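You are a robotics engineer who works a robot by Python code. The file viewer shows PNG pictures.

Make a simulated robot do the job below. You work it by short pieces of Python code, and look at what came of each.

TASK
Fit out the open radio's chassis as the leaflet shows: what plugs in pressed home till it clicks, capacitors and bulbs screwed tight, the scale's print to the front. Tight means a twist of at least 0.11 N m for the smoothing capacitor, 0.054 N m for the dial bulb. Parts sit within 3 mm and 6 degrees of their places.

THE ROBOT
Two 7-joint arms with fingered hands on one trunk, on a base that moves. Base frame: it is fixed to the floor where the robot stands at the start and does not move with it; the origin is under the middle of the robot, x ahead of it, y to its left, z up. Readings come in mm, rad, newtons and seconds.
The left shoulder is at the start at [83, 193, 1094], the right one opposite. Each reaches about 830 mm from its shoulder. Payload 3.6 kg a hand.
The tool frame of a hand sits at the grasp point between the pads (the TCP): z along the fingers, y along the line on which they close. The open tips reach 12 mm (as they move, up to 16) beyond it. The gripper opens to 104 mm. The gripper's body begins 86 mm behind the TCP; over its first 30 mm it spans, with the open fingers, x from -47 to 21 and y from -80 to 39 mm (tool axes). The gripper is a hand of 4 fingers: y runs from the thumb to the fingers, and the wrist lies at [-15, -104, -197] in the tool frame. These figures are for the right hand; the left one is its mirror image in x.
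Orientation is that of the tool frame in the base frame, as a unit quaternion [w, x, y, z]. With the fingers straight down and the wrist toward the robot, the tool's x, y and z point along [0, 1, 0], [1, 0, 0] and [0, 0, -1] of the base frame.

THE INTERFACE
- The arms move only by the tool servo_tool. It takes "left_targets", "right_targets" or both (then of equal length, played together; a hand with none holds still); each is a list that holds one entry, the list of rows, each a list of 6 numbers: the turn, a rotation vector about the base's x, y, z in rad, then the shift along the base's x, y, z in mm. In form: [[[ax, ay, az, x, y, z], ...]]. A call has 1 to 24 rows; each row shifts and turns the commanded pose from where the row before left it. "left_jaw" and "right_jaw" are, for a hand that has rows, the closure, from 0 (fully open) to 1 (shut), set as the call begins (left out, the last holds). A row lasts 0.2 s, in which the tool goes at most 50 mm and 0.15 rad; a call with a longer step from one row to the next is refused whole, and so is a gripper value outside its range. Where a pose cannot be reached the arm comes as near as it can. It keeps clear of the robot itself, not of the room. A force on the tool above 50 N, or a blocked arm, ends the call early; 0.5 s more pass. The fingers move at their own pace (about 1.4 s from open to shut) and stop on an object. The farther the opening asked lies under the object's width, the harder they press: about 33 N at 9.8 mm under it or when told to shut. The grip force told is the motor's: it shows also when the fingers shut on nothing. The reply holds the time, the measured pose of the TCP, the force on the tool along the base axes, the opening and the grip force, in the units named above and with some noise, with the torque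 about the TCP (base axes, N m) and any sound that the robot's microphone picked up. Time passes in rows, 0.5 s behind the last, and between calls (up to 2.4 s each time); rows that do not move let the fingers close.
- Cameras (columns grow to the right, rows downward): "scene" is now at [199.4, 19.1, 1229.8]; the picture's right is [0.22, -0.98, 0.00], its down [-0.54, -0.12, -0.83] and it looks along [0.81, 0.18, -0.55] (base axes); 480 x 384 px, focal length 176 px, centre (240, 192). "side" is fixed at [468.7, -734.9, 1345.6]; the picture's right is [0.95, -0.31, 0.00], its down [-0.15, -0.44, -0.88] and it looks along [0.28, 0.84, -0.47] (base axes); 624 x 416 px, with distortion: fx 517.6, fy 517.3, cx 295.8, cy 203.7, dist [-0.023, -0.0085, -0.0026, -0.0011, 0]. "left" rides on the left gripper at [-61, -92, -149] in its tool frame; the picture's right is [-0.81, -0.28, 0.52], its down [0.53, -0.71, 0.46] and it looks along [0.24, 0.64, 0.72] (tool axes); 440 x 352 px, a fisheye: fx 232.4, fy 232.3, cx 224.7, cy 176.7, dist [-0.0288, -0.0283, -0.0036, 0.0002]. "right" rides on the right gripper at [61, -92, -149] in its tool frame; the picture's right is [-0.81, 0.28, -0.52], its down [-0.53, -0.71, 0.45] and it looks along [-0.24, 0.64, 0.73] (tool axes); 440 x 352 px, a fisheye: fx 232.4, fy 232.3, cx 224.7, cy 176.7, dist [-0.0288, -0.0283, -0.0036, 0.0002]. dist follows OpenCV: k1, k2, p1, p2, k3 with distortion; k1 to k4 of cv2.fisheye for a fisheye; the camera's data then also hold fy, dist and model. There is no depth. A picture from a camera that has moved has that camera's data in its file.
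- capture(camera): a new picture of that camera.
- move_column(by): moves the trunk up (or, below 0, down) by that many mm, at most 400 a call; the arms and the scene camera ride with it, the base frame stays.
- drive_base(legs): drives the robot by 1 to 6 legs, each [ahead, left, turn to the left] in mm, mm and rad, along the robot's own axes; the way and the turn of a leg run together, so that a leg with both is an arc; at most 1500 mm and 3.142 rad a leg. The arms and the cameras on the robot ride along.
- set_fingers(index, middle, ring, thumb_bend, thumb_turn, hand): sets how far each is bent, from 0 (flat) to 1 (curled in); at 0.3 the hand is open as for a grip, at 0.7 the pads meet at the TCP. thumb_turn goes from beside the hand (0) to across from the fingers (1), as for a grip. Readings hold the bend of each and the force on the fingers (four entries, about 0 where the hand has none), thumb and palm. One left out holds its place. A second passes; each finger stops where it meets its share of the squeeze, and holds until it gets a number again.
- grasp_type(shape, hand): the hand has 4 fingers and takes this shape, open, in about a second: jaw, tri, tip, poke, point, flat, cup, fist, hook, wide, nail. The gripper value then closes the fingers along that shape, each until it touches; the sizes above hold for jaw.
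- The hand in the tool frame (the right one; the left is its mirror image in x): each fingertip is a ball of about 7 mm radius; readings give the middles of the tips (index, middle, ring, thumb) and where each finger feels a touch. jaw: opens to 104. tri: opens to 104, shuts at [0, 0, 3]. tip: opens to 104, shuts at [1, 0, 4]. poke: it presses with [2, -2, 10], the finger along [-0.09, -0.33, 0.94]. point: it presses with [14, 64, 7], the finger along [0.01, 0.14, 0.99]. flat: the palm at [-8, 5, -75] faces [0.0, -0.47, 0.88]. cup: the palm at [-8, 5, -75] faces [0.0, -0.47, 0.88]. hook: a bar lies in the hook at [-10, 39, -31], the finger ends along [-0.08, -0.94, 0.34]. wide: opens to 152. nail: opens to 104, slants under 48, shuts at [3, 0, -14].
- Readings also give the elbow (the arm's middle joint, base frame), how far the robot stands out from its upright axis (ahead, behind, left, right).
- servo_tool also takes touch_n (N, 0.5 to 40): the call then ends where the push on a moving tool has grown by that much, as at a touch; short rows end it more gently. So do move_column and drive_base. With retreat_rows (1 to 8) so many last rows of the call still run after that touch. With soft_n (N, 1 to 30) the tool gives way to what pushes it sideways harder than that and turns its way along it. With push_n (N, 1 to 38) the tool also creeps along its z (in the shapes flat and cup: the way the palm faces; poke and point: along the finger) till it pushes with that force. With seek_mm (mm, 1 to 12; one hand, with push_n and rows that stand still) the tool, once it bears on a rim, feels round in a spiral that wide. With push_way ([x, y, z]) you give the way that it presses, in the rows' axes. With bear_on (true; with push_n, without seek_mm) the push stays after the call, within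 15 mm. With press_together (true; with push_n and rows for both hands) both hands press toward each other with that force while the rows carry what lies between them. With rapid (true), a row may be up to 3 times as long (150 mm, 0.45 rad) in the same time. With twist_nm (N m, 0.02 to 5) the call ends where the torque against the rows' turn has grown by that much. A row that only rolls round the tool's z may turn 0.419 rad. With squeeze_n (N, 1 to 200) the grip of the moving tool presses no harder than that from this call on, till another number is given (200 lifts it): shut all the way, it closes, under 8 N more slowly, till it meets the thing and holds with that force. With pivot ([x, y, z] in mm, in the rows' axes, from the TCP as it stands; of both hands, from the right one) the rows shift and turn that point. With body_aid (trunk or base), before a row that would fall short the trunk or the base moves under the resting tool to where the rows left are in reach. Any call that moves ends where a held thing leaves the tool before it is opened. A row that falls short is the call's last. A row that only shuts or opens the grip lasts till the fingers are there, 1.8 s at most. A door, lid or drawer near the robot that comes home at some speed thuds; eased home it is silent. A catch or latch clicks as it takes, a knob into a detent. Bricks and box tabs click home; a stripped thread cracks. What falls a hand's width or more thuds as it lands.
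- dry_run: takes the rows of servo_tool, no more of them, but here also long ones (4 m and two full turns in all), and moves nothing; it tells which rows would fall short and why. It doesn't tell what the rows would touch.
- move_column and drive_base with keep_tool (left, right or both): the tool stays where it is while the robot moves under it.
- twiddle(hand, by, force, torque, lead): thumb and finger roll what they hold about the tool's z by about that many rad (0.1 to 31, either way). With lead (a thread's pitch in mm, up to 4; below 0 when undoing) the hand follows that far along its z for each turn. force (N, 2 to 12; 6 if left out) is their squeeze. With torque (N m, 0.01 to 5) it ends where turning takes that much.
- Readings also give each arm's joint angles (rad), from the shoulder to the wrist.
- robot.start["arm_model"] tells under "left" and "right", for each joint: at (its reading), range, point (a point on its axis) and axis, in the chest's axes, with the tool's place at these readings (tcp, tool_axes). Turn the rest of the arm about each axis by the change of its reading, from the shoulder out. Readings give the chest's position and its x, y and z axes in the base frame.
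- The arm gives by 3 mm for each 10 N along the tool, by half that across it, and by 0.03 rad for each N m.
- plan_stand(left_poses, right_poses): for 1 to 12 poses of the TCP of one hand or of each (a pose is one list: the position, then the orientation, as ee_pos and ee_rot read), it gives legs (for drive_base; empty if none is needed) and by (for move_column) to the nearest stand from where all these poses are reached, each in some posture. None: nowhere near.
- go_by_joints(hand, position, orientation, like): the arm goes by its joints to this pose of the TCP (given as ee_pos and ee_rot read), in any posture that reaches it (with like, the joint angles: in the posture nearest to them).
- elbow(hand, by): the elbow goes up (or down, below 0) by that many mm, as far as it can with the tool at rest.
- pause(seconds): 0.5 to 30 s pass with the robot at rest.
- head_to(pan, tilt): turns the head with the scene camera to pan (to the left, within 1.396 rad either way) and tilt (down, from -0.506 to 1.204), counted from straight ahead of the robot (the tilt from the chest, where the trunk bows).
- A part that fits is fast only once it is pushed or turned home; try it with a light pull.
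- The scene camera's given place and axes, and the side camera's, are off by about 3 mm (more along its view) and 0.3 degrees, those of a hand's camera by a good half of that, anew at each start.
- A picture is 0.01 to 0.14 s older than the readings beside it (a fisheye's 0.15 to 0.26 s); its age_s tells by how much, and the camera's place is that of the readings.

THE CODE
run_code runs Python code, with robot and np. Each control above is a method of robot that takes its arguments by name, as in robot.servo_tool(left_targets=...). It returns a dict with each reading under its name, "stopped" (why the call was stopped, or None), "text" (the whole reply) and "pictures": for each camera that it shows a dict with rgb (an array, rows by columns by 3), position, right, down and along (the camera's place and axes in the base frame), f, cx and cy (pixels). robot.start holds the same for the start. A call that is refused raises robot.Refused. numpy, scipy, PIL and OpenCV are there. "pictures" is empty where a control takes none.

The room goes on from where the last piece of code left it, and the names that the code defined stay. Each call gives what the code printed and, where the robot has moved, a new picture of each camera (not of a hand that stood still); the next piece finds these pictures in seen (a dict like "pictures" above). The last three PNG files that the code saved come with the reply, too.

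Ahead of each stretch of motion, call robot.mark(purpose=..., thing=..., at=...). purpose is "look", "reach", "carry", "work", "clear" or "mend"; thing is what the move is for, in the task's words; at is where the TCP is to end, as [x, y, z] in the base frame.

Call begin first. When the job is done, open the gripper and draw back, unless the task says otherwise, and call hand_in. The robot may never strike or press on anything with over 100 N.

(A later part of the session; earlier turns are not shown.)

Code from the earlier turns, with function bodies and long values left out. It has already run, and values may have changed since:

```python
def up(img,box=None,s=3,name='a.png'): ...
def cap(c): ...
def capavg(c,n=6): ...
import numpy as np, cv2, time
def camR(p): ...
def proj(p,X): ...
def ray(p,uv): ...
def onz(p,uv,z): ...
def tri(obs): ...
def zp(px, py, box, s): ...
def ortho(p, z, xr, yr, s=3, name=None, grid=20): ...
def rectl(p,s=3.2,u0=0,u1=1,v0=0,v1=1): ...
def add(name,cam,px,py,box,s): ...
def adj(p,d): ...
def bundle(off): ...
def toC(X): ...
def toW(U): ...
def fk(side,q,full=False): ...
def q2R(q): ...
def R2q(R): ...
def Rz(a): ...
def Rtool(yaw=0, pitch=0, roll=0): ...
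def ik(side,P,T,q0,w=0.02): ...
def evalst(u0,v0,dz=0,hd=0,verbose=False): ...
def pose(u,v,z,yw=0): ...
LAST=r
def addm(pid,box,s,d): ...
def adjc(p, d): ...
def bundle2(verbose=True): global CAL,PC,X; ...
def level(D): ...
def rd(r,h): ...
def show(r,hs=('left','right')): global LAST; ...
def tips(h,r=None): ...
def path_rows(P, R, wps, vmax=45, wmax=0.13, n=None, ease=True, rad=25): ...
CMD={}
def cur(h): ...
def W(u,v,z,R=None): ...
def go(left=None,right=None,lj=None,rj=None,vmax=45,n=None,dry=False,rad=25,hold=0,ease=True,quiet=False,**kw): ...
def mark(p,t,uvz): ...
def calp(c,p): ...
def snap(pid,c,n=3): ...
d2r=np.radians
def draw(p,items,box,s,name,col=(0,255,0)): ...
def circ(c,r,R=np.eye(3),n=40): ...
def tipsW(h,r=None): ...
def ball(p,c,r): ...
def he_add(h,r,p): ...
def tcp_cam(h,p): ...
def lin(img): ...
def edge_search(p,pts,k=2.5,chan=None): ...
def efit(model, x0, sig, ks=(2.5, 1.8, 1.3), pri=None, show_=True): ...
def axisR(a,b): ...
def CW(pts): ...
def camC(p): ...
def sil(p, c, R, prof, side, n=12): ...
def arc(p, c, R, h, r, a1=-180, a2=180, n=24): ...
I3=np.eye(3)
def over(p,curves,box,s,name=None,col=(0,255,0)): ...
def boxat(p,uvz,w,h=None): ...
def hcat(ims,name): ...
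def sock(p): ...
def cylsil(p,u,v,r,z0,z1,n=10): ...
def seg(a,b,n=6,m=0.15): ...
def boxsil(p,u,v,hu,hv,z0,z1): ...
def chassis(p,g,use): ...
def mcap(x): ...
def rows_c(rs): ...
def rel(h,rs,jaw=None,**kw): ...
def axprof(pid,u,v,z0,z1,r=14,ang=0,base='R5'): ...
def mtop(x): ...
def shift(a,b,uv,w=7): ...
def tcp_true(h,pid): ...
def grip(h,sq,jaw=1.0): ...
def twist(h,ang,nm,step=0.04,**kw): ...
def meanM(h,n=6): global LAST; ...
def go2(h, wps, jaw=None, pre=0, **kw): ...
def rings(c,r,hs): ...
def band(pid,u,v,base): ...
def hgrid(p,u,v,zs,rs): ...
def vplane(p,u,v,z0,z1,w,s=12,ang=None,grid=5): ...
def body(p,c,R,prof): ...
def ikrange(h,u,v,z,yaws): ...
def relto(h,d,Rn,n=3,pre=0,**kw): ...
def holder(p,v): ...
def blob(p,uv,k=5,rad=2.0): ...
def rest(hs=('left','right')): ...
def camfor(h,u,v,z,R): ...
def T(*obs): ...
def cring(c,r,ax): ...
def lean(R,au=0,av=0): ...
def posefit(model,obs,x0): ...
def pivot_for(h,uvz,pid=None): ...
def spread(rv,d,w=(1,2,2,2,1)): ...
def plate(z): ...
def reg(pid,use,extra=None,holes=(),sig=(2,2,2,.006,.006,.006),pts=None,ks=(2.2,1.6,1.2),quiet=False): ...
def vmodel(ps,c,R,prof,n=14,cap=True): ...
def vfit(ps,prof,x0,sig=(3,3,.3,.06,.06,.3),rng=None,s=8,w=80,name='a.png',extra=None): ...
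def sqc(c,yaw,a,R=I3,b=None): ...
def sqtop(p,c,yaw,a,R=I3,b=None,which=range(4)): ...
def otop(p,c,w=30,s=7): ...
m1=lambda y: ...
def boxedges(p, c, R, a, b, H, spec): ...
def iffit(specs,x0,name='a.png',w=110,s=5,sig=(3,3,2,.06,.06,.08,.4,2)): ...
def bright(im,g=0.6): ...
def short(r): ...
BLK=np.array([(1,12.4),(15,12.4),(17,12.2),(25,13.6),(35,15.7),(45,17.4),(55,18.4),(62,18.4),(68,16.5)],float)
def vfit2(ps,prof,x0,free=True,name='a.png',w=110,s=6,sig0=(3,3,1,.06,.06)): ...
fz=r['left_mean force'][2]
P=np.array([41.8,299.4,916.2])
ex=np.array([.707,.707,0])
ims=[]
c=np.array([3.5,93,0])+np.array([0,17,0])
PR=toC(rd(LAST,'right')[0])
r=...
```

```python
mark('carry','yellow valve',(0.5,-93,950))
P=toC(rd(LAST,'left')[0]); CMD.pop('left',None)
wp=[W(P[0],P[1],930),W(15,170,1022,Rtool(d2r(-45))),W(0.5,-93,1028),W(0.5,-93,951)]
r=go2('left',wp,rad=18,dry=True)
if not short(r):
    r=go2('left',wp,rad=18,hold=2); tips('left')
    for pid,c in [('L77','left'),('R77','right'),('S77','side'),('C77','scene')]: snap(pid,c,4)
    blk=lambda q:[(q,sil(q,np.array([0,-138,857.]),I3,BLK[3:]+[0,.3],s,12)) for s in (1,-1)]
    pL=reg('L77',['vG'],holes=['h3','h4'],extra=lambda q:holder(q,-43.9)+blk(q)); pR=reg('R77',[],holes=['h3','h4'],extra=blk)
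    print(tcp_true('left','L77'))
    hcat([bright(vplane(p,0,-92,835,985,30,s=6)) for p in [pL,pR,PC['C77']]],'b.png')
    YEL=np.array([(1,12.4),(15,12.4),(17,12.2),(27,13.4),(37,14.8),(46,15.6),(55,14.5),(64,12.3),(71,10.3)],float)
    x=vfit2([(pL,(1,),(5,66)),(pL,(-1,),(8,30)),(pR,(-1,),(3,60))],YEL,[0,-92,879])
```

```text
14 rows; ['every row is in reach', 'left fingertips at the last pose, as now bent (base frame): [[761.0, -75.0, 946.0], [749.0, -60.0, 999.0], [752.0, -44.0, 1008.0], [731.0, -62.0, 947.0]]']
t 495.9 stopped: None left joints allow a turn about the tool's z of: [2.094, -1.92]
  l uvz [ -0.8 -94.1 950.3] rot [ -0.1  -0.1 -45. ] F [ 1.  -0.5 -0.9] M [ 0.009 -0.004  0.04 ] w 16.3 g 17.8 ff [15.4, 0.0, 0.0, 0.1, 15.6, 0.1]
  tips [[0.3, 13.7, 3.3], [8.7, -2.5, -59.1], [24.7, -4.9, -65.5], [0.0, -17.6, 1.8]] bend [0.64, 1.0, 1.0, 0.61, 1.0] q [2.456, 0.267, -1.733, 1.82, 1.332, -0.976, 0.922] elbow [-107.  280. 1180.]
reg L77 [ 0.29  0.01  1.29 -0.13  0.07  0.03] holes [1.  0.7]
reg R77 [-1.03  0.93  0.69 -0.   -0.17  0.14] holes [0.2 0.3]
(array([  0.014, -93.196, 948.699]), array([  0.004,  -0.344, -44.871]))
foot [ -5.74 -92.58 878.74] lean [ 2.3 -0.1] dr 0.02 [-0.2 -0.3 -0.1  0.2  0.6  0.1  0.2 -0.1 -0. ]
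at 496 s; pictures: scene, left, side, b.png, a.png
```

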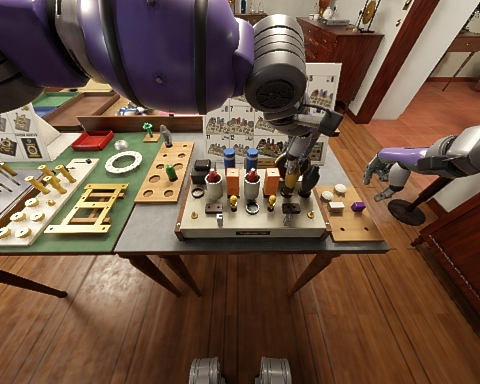

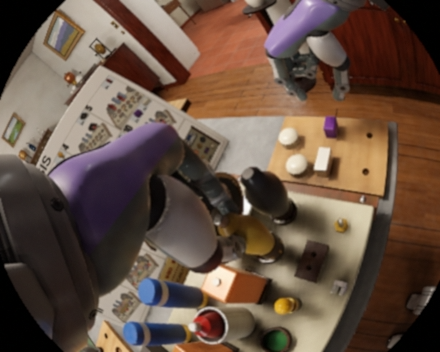

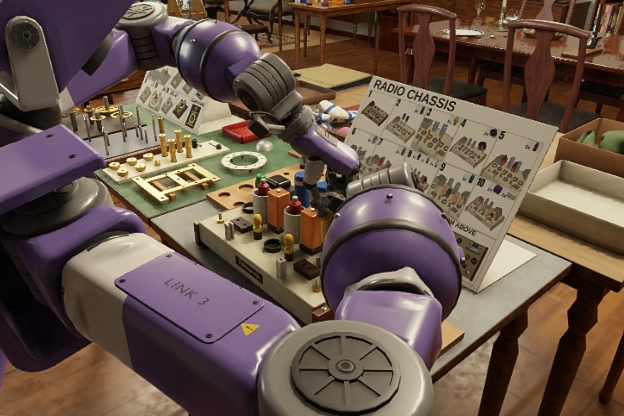

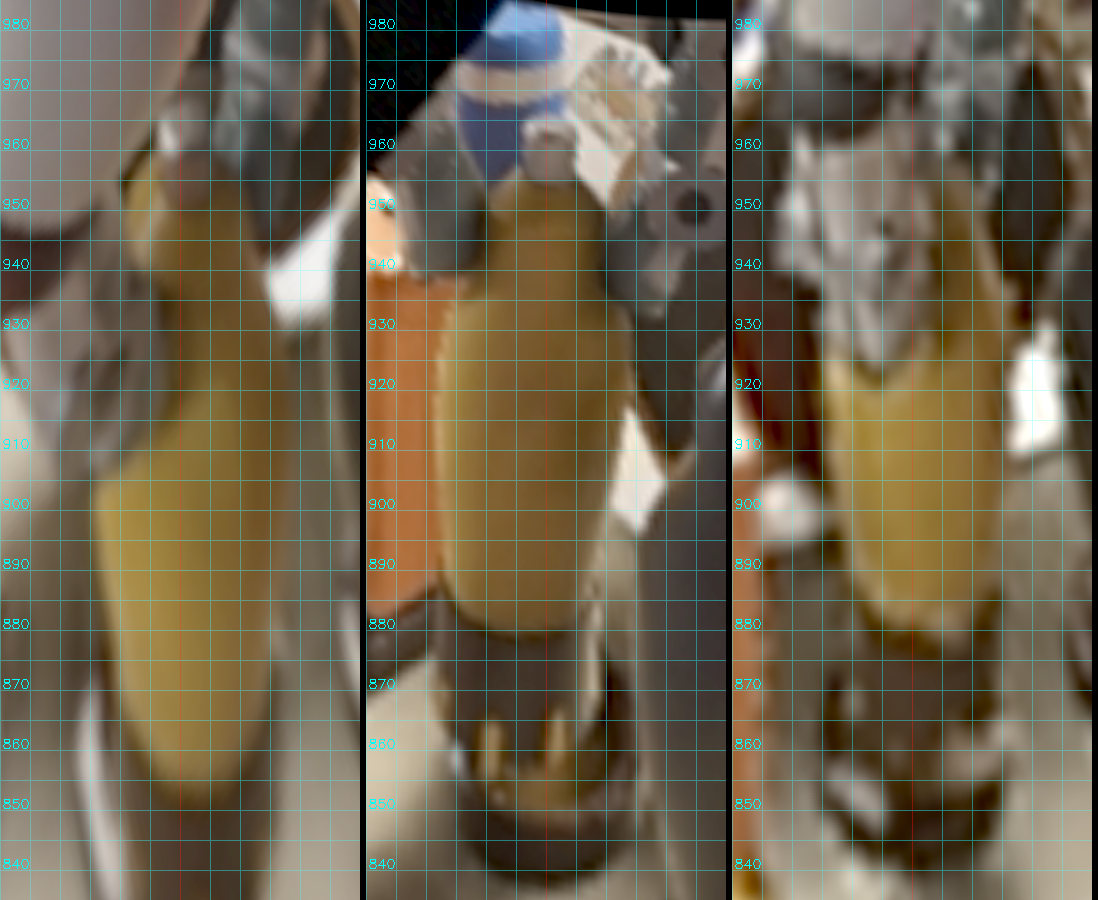

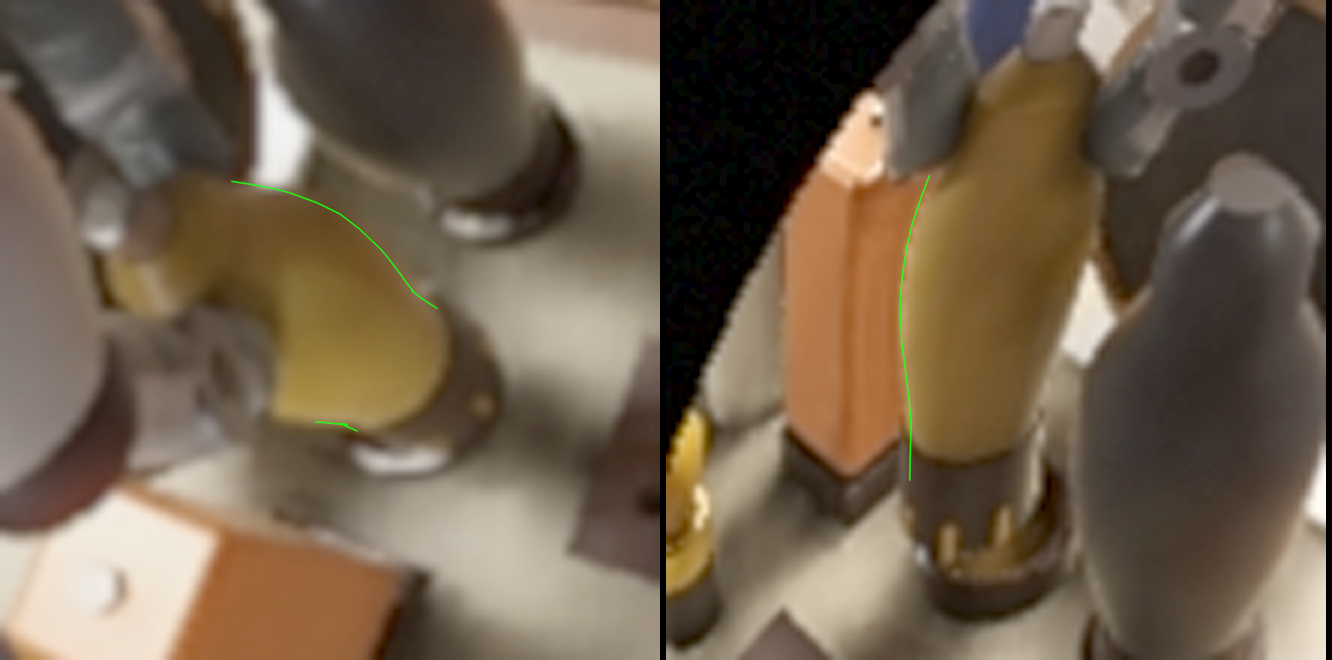

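```python
rv=np.radians([0.4,-4.8,0])
r=rel('left',[tuple(rv/2)+(0.4,0.4,-2.5),tuple(rv/2)+(0.4,0.4,-4.5),(0,0,-2.5),(0,0,0),(0,0,0)])
for pid,c in [('L78','left'),('R78','right'),('C78','scene')]: snap(pid,c,4)
pL=reg('L78',['vG'],holes=['h3','h4'],extra=lambda q:holder(q,-43.9)+blk(q)); pR=reg('R78',[],holes=['h3','h4'],extra=blk)
print(tcp_true('left','L78'))
hcat([bright(vplane(p,0,-92,825,965,25,s=7)) for p in [pL,pR,PC['C78']]],'b.png')
x=vfit2([(pL,(1,),(5,66)),(pL,(-1,),(8,30)),(pR,(-1,),(3,60)),(pR,(1,),(25,55))],YEL,[0,-92,868])
```

```text
t 497.3 stopped: None left joints allow a turn about the tool's z of: [2.269, -2.094]
  l uvz [ -0.2 -92.5 939.8] rot [  2.1  -4.3 -45.4] F [ 0.3 -0.6  0.3] M [-0.013 -0.006 -0.01 ] w 16.5 g 18.1 ff [14.7, 0.0, 0.0, 0.0, 14.9, 0.1]
   meanF [-0.16  0.4  -0.74]
reg L78 [ 1.21 -0.13  1.42 -0.04  0.06 -0.26] holes [1.1]
reg R78 [-1.71  1.11  0.63 -0.03 -0.28  0.08] holes [0.2 0.2]
(array([  1.038, -93.247, 938.76 ]), array([  2.307,  -4.538, -45.337]))
foot [  1.69 -94.15 867.99] lean [-1.9  1.8] dr 0.5 [ 0.4  0.4  0.7  0.1 -1.   0.   0.1 -0.2 -0.1]
at 497 s; pictures: scene, left, side, b.png, a.png
```

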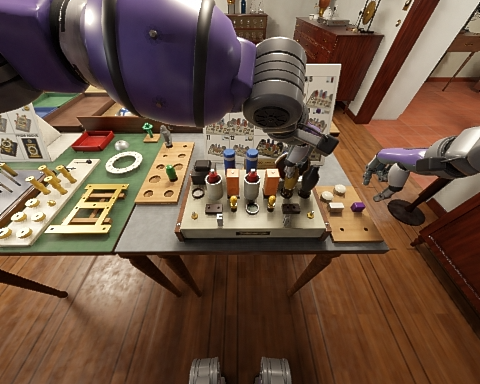

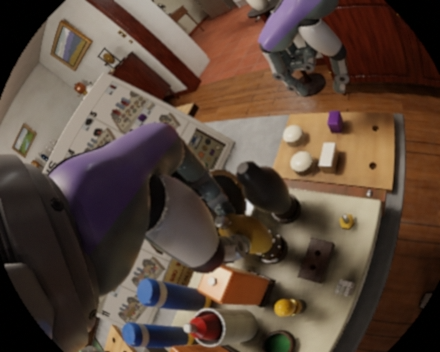

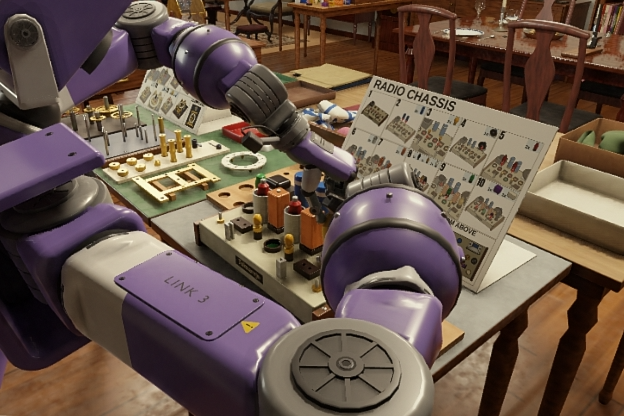

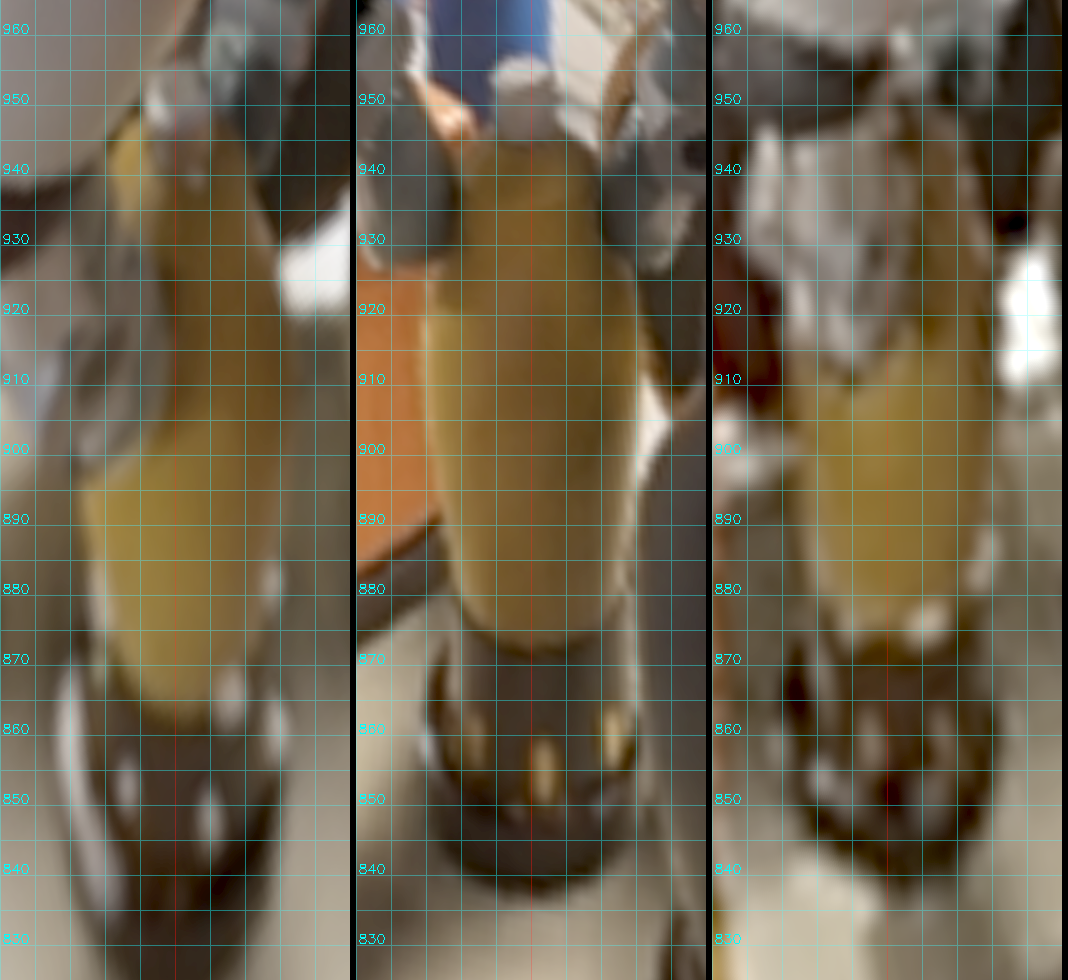

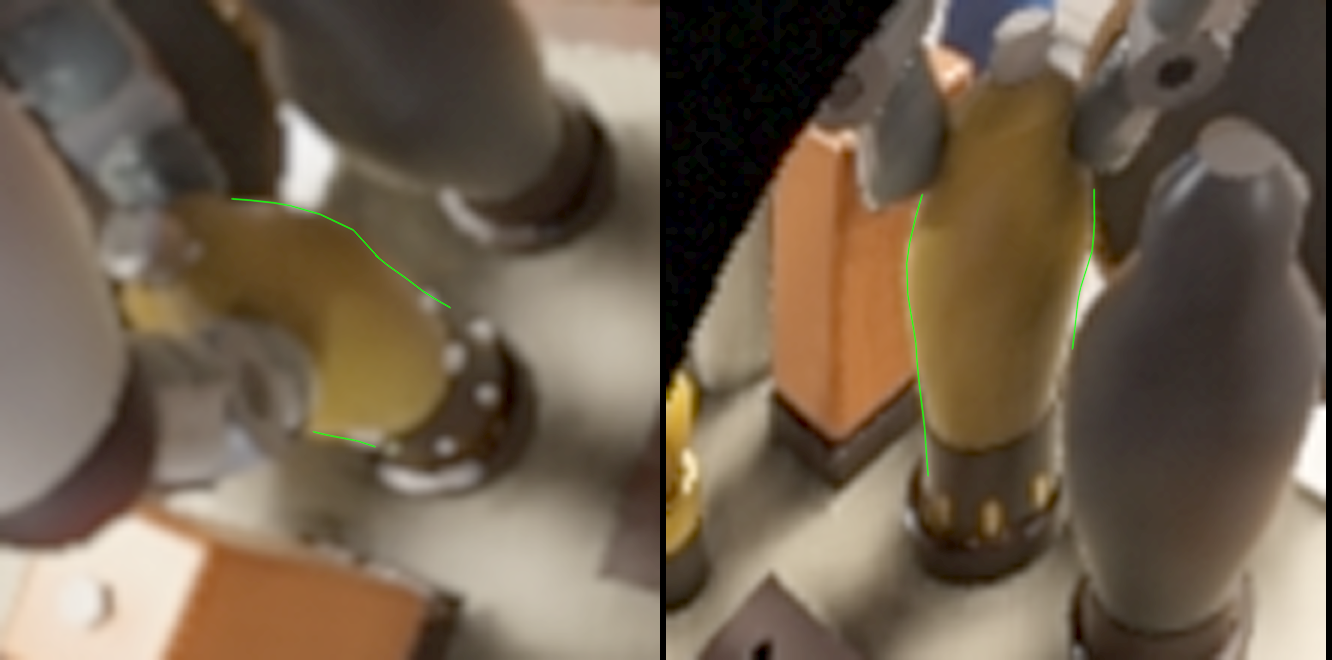

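```python
mark('work','yellow valve',(-0.9,-91,930))
r=rel('left',[(-0.7,1.5,0)]+[(0,0,-1.8)]*10,touch_n=5); tips('left')
```

```text
t 499.9 stopped: stopped in row 10 (left hand): the force on the tool changed by as much as was asked; the commanded pose now lies on the row's line, as far along as the tool got left joints allow a turn about the tool's z of: [2.269, -2.094] | heard: snap | stopped in row 10 (left hand): the force on the tool changed by as much as was asked; the commanded pose now lies on the row's line, as far along as the tool got
  l uvz [  0.6 -91.3 930.7] rot [  2.4  -4.5 -45.2] F [ 3.7 -0.7  2. ] M [-0.013 -0.006  0.09 ] w 16.6 g 17.8 ff [16.8, 0.2, 0.0, 0.0, 14.4, 0.0]
  tips [[-2.7, 13.7, 3.9], [8.7, -2.5, -59.1], [24.7, -4.9, -65.5], [-0.3, -17.6, 2.1]] bend [0.64, 1.0, 1.0, 0.62, 1.0] q [2.436, 0.265, -1.784, 1.888, 1.157, -0.962, 1.033] elbow [-107.  277. 1180.]
at 500 s; pictures: scene, left, side
```

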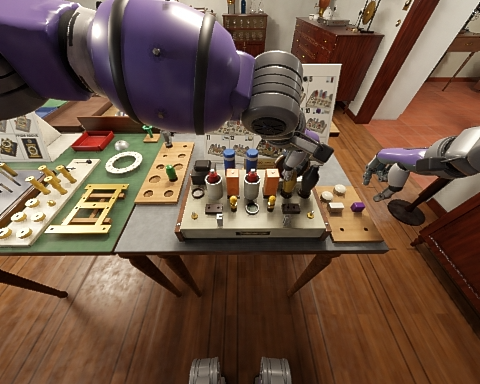

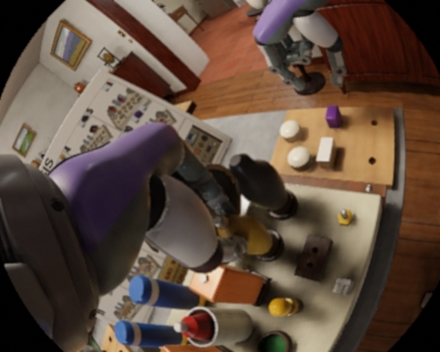

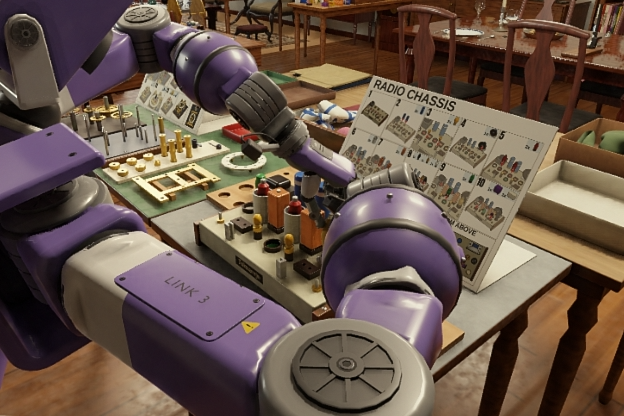

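```python
r=rel('left',[(0.5,0,1.3),(0,0,1.2),(0,0,0),(0,0,0),(0,0,0)])
fz=r['left_mean force'][2]
P=toC(rd(LAST,'left')[0]); CMD.pop('left',None)
wp=[W(P[0]-1,P[1],998),W(150,180,975,Rtool(d2r(-10))),W(283,300,940,Rtool(0)),W(283,300,915)]
d=go2('left',wp,rad=18,dry=True)
if fz<-2.0:
    mark('clear','yellow valve',(0,-91,998))
    r=robot.set_fingers(index=0.575,thumb_bend=0.57,middle=1.0,ring=1.0,hand='left'); show(r,['left']); tips('left')
```

```text
t 500.9 stopped: None left joints allow a turn about the tool's z of: [2.269, -2.094]
  l uvz [  1.1 -89.5 930.6] rot [  2.4  -4.5 -45. ] F [ 3.   0.1 -3.3] M [-0.017 -0.015 -0.01 ] w 16.6 g 18.6 ff [16.8, 0.0, 0.0, 0.1, 14.1, 0.0]
   meanF [ 2.61 -0.73 -2.56]
15 rows; ['every row is in reach', 'left fingertips at the last pose, as now bent (base frame): [[882.0, 400.0, 913.0], [862.0, 406.0, 976.0], [854.0, 420.0, 982.0], [852.0, 391.0, 915.0]]']
t 501.8 stopped: None 
  l uvz [ -0.2 -89.8 932.1] rot [  2.2  -4.5 -45.4] F [ 0.1 -0.   0.6] M [ 0.017  0.015 -0.02 ] w 35.8 g 0.1 ff [0.1, 0.0, 0.1, 0.0, 0.1, 0.0]
  tips [[-5.7, 23.7, 3.5], [10.3, -6.9, -58.4], [25.1, -9.5, -62.7], [0.1, -26.7, 2.8]] bend [0.57, 1.0, 1.0, 0.54, 1.0] q [2.44, 0.267, -1.78, 1.89, 1.164, -0.963, 1.028] elbow [-105.  274. 1176.]
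at 502 s; pictures: scene, left, side
```

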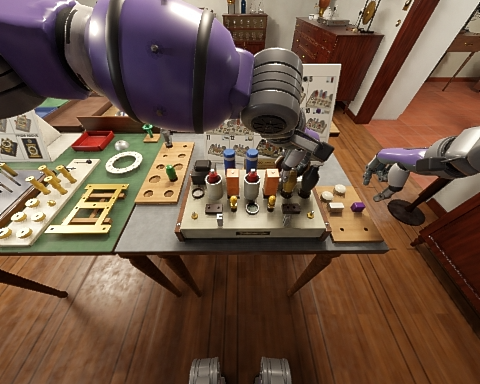

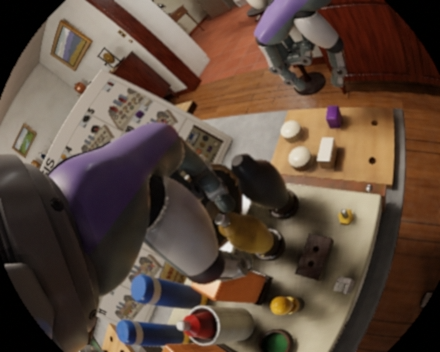

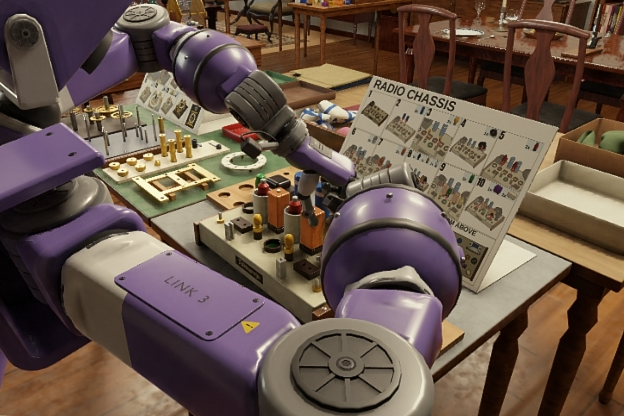

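```python
P=toC(rd(LAST,'left')[0]); CMD.pop('left',None)
mark('reach','clear valve',(283,300,915))
wp=[W(P[0]-1,P[1],1000),W(150,180,980,Rtool(d2r(-10))),W(283,300,945,Rtool(0)),W(283,300,920)]
r=go2('left',wp,rad=18,hold=2); tips('left'); print(r['left_shape'])
for pid,c in [('R79','right'),('S79','side'),('L79','left')]: snap(pid,c,4)
pR=reg('R79',[],holes=['h3','h4'],extra=blk)
print(tcp_true('left','L79'),toC(rd(LAST,'left')[0]))
hcat([bright(vplane(pR,0,-92,835,965,25,s=6))]+[bright(vplane(PC[k],282,299.5,795,905,25,s=7)) for k in ['L79','S79','L64','L71']],'a.png')
b=boxat(PC['R79'],(60,-104,900),110)
hcat([cv2.resize(PC[k]['rgb'][b[1]:b[3],b[0]:b[2]],None,fx=7,fy=7,interpolation=cv2.INTER_CUBIC) for k in ['R72','R79']],'b.png')
```

```text
t 505.3 stopped: None left joints allow a turn about the tool's z of: [0.175, -0.698]
  l uvz [283.6 300.5 920.6] rot [0.1 0.1 0.4] F [ 0.7 -0.3  0.5] M [ 0.015 -0.017 -0.03 ] w 35.2 g 0.1 ff [0.0, 0.0, 0.1, 0.0, 0.0, 0.0]
  tips [[-5.5, 24.0, 3.6], [10.3, -6.9, -58.4], [25.1, -9.5, -62.7], [-0.5, -26.3, 2.6]] bend [0.57, 1.0, 1.0, 0.57, 1.0] q [2.217, 0.445, -1.686, 0.6, 1.555, -0.941, 0.201] elbow [-109.  328. 1117.]
fingers
reg R79 [-1.68  0.88  0.55 -0.06 -0.31  0.19] holes [0.1 0.1]
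(array([281.386, 299.368, 920.741]), array([0.146, 0.11 , 0.445])) [283.632 300.528 920.6  ]
at 505 s; pictures: scene, left, side, a.png, b.png
```

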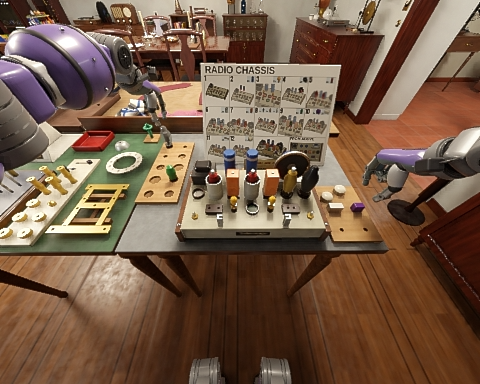

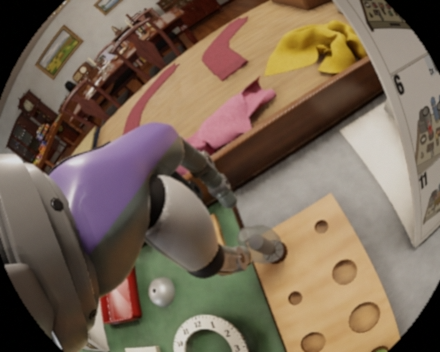

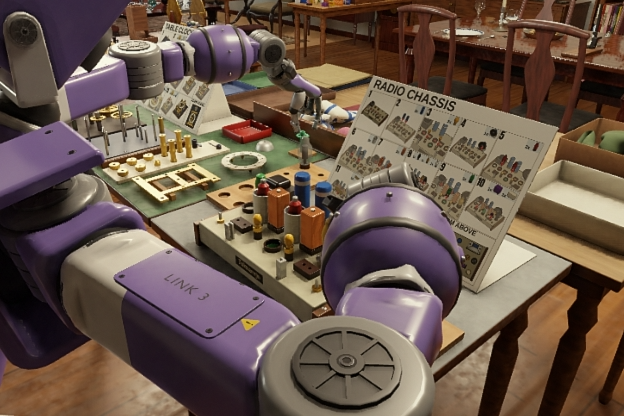

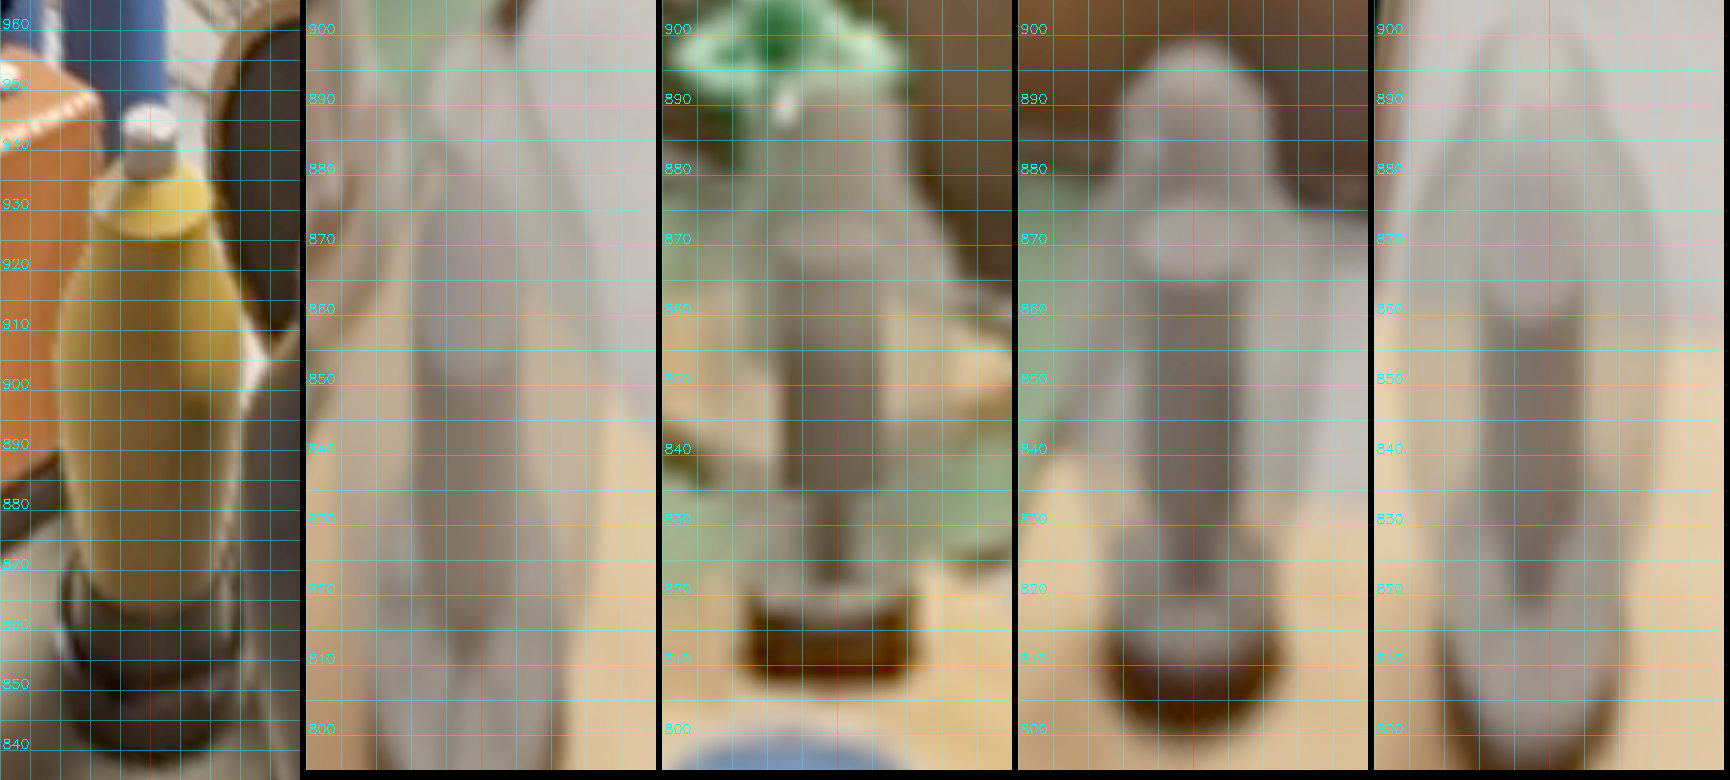

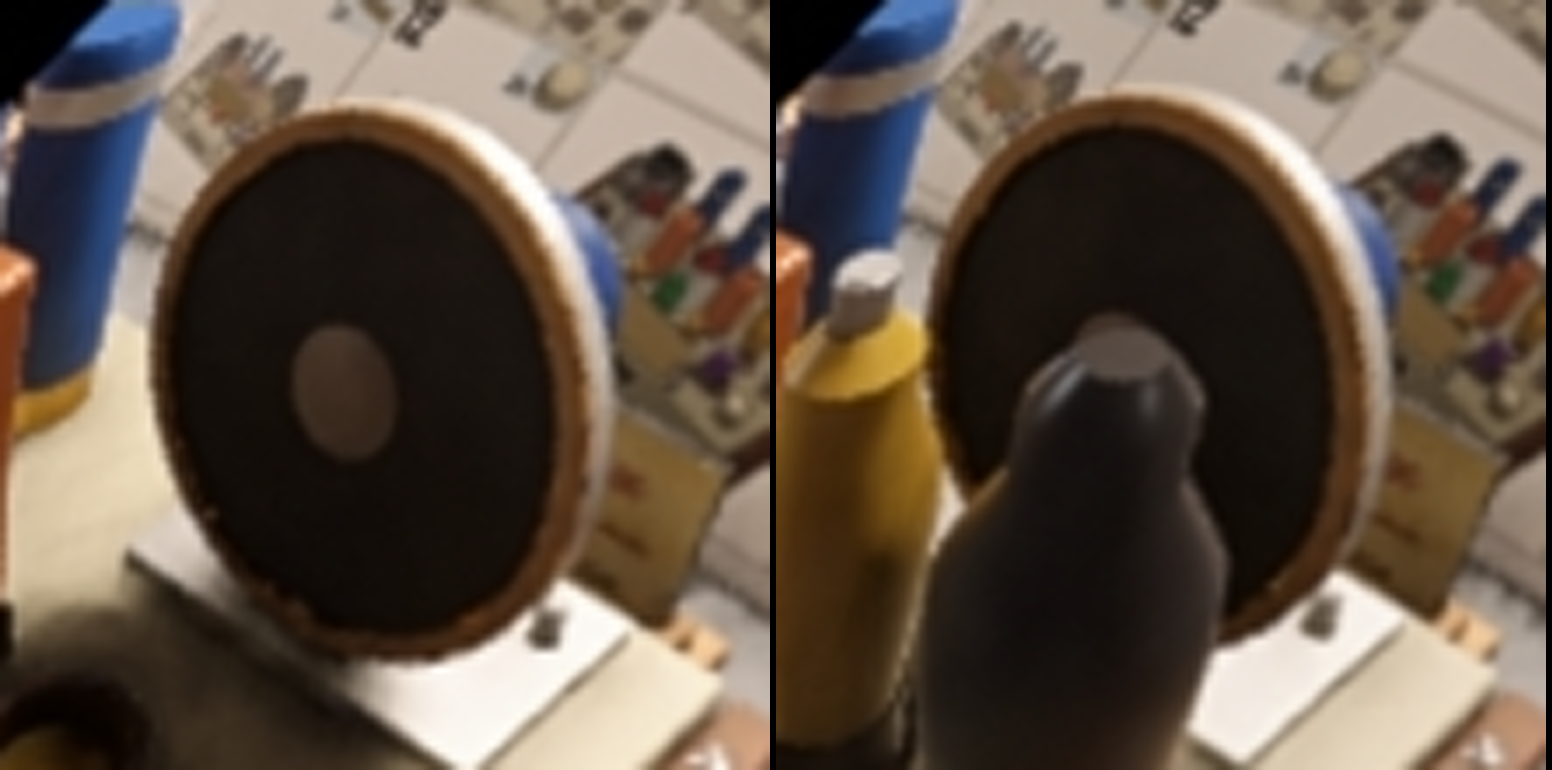

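```python
CMD.pop('left',None)
r=rel('left',[(0,1.8,-7),(0,0,-14),(0,0,-10),(0,0,-4)],jaw=0.62); tips('left'); print(r['left_shape'])
if not short(r) and r['left_shape']=='tip': r=grip('left',18)
```

```text
t 506.5 stopped: None left joints allow a turn about the tool's z of: [0.175, -0.698]
  l uvz [284.2 300.2 884.6] rot [0.1 0.1 0.4] F [ 0.7 -0.2  0.9] M [0.   0.   0.03] w 37.7 g 0.0 ff [0.0, 0.0, 0.0, 0.0, 0.0, 0.0]
  tips [[0.2, 26.9, 4.0], [9.4, -3.7, -46.9], [25.2, -6.4, -55.3], [0.9, -27.7, 3.2]] bend [0.54, 0.93, 0.95, 0.55, 1.0] q [2.154, 0.45, -1.677, 0.606, 1.531, -0.883, 0.211] elbow [-111.  332. 1096.]
tip
t 507.6 stopped: None left joints allow a turn about the tool's z of: [0.175, -0.698]
  l uvz [284.2 300.5 884.9] rot [0.1 0.1 0.4] F [-0.7  0.4  1.1] M [ 0.008 -0.035 -0.01 ] w 20.3 g 16.3 ff [12.2, 0.0, 0.0, 0.0, 11.8, 0.1]
  tips [[-0.4, 15.2, 3.4], [8.5, -2.5, -48.9], [24.8, -6.6, -58.2], [-0.5, -20.7, 3.1]] bend [0.63, 0.94, 0.97, 0.61, 1.0] q [2.154, 0.45, -1.677, 0.606, 1.531, -0.883, 0.211] elbow [-111.  332. 1096.]
  touch [[-1.0, 12.3, 5.1], None, None, [-1.0, -16.0, 5.1]] meanF [-0.27  0.11 -0.21]
at 508 s; pictures: scene, left, side
```

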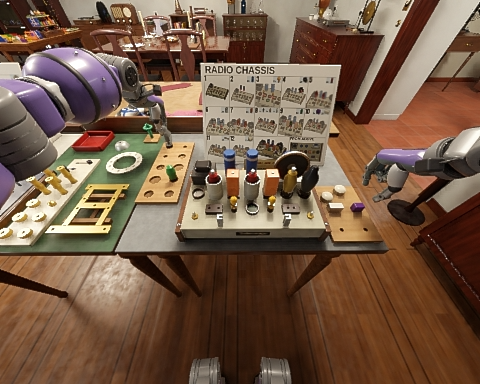

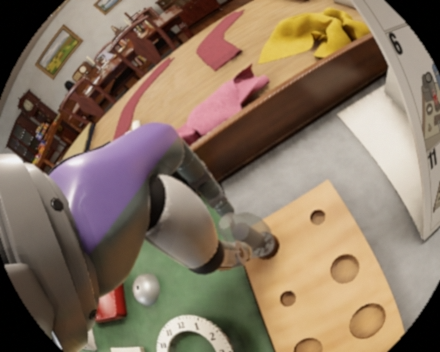

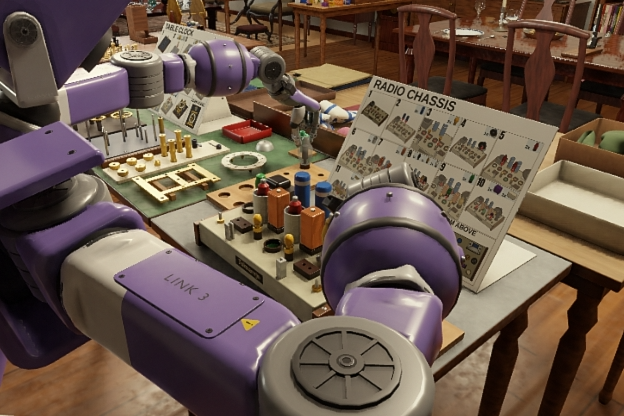

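```python
mark('carry','clear valve',(1.8,137,957))
P=toC(rd(LAST,'left')[0]); CMD.pop('left',None)
wp=[W(P[0],P[1],935),W(200,280,975,Rtool(d2r(-5))),W(5,205,978,Rtool(d2r(-55))),W(1.8,137,975,Rtool(d2r(-60))),W(1.8,137,957)]
r=go2('left',wp,rad=18,dry=True)
if not short(r):
    r=go2('left',wp,rad=16,hold=2); tips('left')
    for pid,c in [('L80','left'),('S80','side'),('C80','scene')]: snap(pid,c,4)
    can=lambda q,v:[(q,sil(q,np.array([0,v,860.]),I3,[(0,19.3),(48,19.3)],s,12)) for s in (1,-1)]
    pL=reg('L80',['vG'],holes=['h1','h2','h3','h4'],extra=lambda q:holder(q,43.9)+holder(q,-43.9)); pS=reg('S80',['vG'],extra=lambda q:holder(q,43.9)+holder(q,-43.9)+can(q,92))
    print(tcp_true('left','L80'))
    hcat([bright(vplane(p,0,138,835,985,30,s=6),.8) for p in [pL,pS,PC['C80']]],'b.png')
```

```text
14 rows; ['every row is in reach', 'left fingertips at the last pose, as now bent (base frame): [[677.0, 136.0, 953.0], [668.0, 154.0, 1006.0], [675.0, 169.0, 1015.0], [649.0, 158.0, 954.0]]']
t 508.7 stopped: stopped in row 3 (left hand): the held thing left the tool; the commanded pose is now the measured one left joints allow a turn about the tool's z of: [0.175, -0.698] | stopped in row 3 (left hand): the held thing left the tool; the commanded pose is now the measured one
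  l uvz [278.3 298.3 922.8] rot [ 0.2 -0.1 -0.3] F [ 0.5  0.7 -0.1] M [-0.028  0.011  0.03 ] w 0.0 g 3.2 ff [0.0, 0.1, 0.0, 0.1, 0.1, 0.0]
  tips [[-1.3, 6.5, 4.5], [7.9, -2.7, -47.1], [24.9, -6.8, -56.1], [0.2, -9.2, 2.5]] bend [0.67, 0.93, 0.95, 0.7, 1.0] q [2.236, 0.489, -1.719, 0.689, 1.552, -0.932, 0.246] elbow [-117.  342. 1117.]
reg L80 [-0.34  0.2  -0.68  0.05 -0.1  -0.05] holes [0.1]
reg S80 [ 0.04 -0.37  0.34 -0.02 -0.01  0.2 ] holes []
(array([275.926, 297.93 , 923.598]), array([ 0.15 ,  0.004, -0.271]))
at 509 s; pictures: scene, left, side, b.png
```

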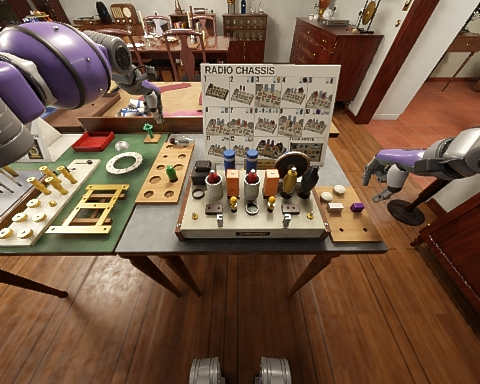

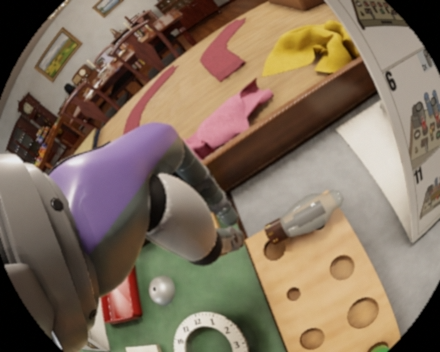

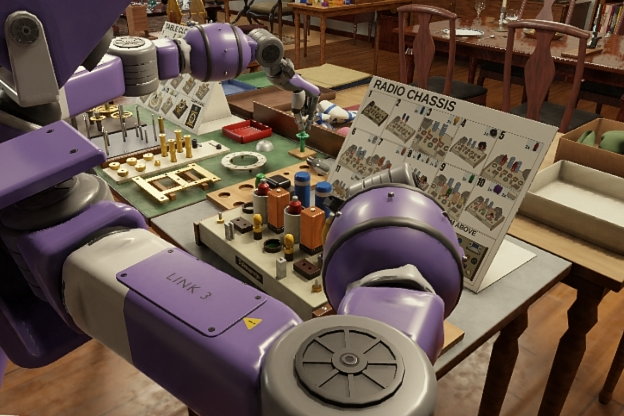

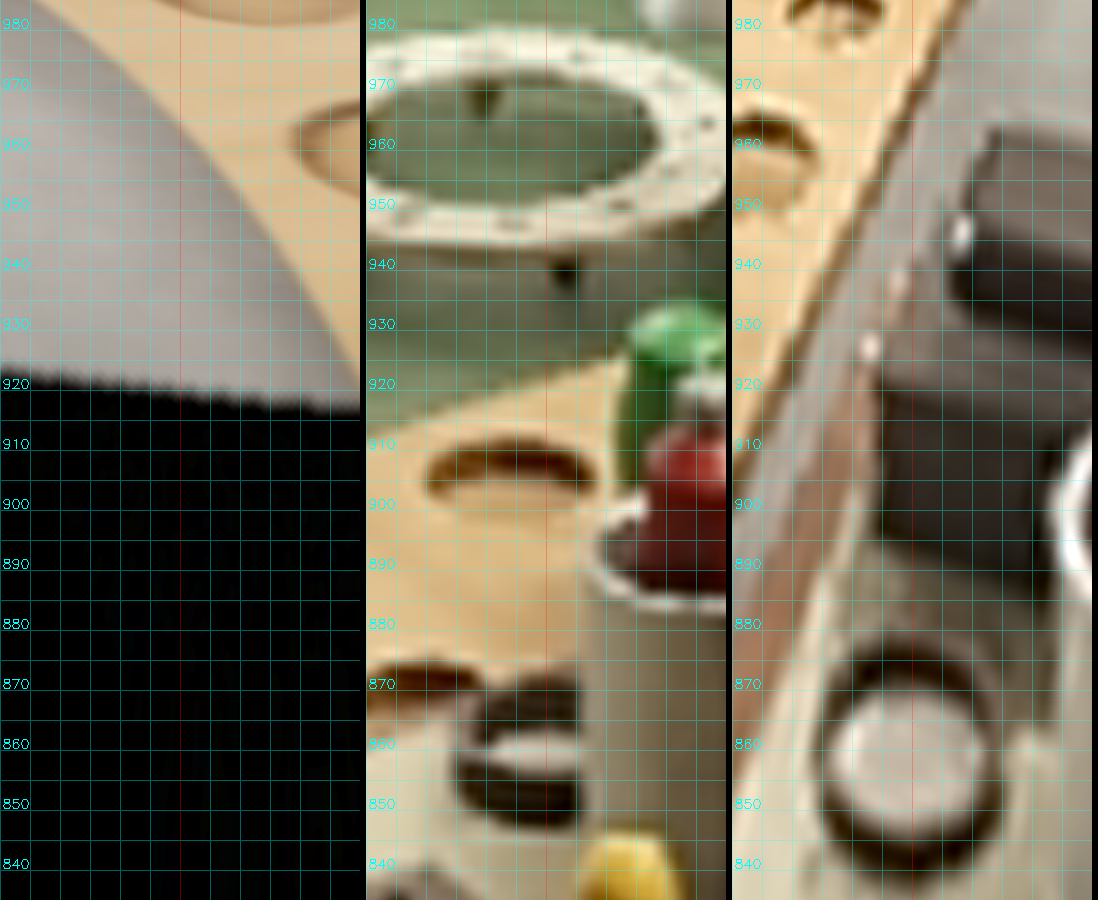

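```python
for pid,c in [('L81','left'),('S81','side'),('C81','scene')]: snap(pid,c,6)
hcat([cv2.resize(PC[k]['rgb'][165:285,240:370],None,fx=6,fy=6,interpolation=cv2.INTER_CUBIC) for k in ['L80','L81']],'a.png')
hcat([cv2.resize(PC['S81']['rgb'][125:200,280:360],None,fx=9,fy=9,interpolation=cv2.INTER_CUBIC),cv2.resize(PC['C81']['rgb'][115:175,145:215],None,fx=11,fy=11,interpolation=cv2.INTER_CUBIC)],'b.png')
hcat([otop(PC['L81'],(280,255,z),70,5) for z in (811,828)],'c.png')
print(LAST['text'])
```

```text
clock: 508.7
left_ee_pos: [863.9, 396.7, 922.8]
left_ee_rot: [-0.001, 0.564, 0.826, 0.002]
left_ft_force: [0.2, 0.8, -0.1]
left_moment: [-0.03, 0.0, 0.03]
left_width: 0.0
left_grasp_force: 3.2
left_shape: tip
left_bend: [0.67, 0.93, 0.95, 0.7, 1.0]
left_finger forces: [0.0, 0.1, 0.0, 0.1, 0.1, 0.0]
left_fingertips: [[-1.3, 6.5, 4.5], [7.9, -2.7, -47.1], [24.9, -6.8, -56.1], [0.2, -9.2, 2.5]]
left_joint angles: [2.236, 0.489, -1.719, 0.689, 1.552, -0.932, 0.246]
left_elbow: [480.4, 291.4, 1117.3]
right_ee_pos: [802.8, -257.3, 894.4]
right_ee_rot: [0.001, 0.562, 0.827, -0.001]
right_ft_force: [0.5, 1.1, 0.6]
right_moment: [0.0, 0.0, 0.03]
right_width: 37.5
right_grasp_force: 0.0
right_shape: tip
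right_bend: [0.56, 0.93, 0.95, 0.55, 1.0]
right_finger forces: [0.0, 0.0, 0.0, 0.0, 0.1, 0.0]
right_fingertips: [[1.2, 25.6, 3.9], [-8.2, -4.8, -46.6], [-25.0, -6.4, -54.6], [0.1, -25.7, 3.4]]
right_joint angles: [2.327, 1.499, -1.773, 2.241, -2.049, 1.089, -2.285]
right_elbow: [561.4, -552.6, 1100.4]
left joints allow a turn about the tool's z of: [0.175, -0.698]
trunk travel left (down, up): [-327.0, 209.0]
robot x, y, heading: [251.1, -132.9, 0.368]
stands out: [807.0, 278.0, 387.0, 569.0]
chest position: [311.8, -109.2, 1107.0]
chest axes: [[0.7821, 0.3056, -0.5431], [-0.3638, 0.9315, 0.0003], [0.506, 0.1974, 0.8397]]
head pan, tilt: [0.0, 0.85]
stopped in row 3 (left hand): the held thing left the tool; the commanded pose is now the measured one
at 509 s; pictures: a.png, b.png, c.png
```

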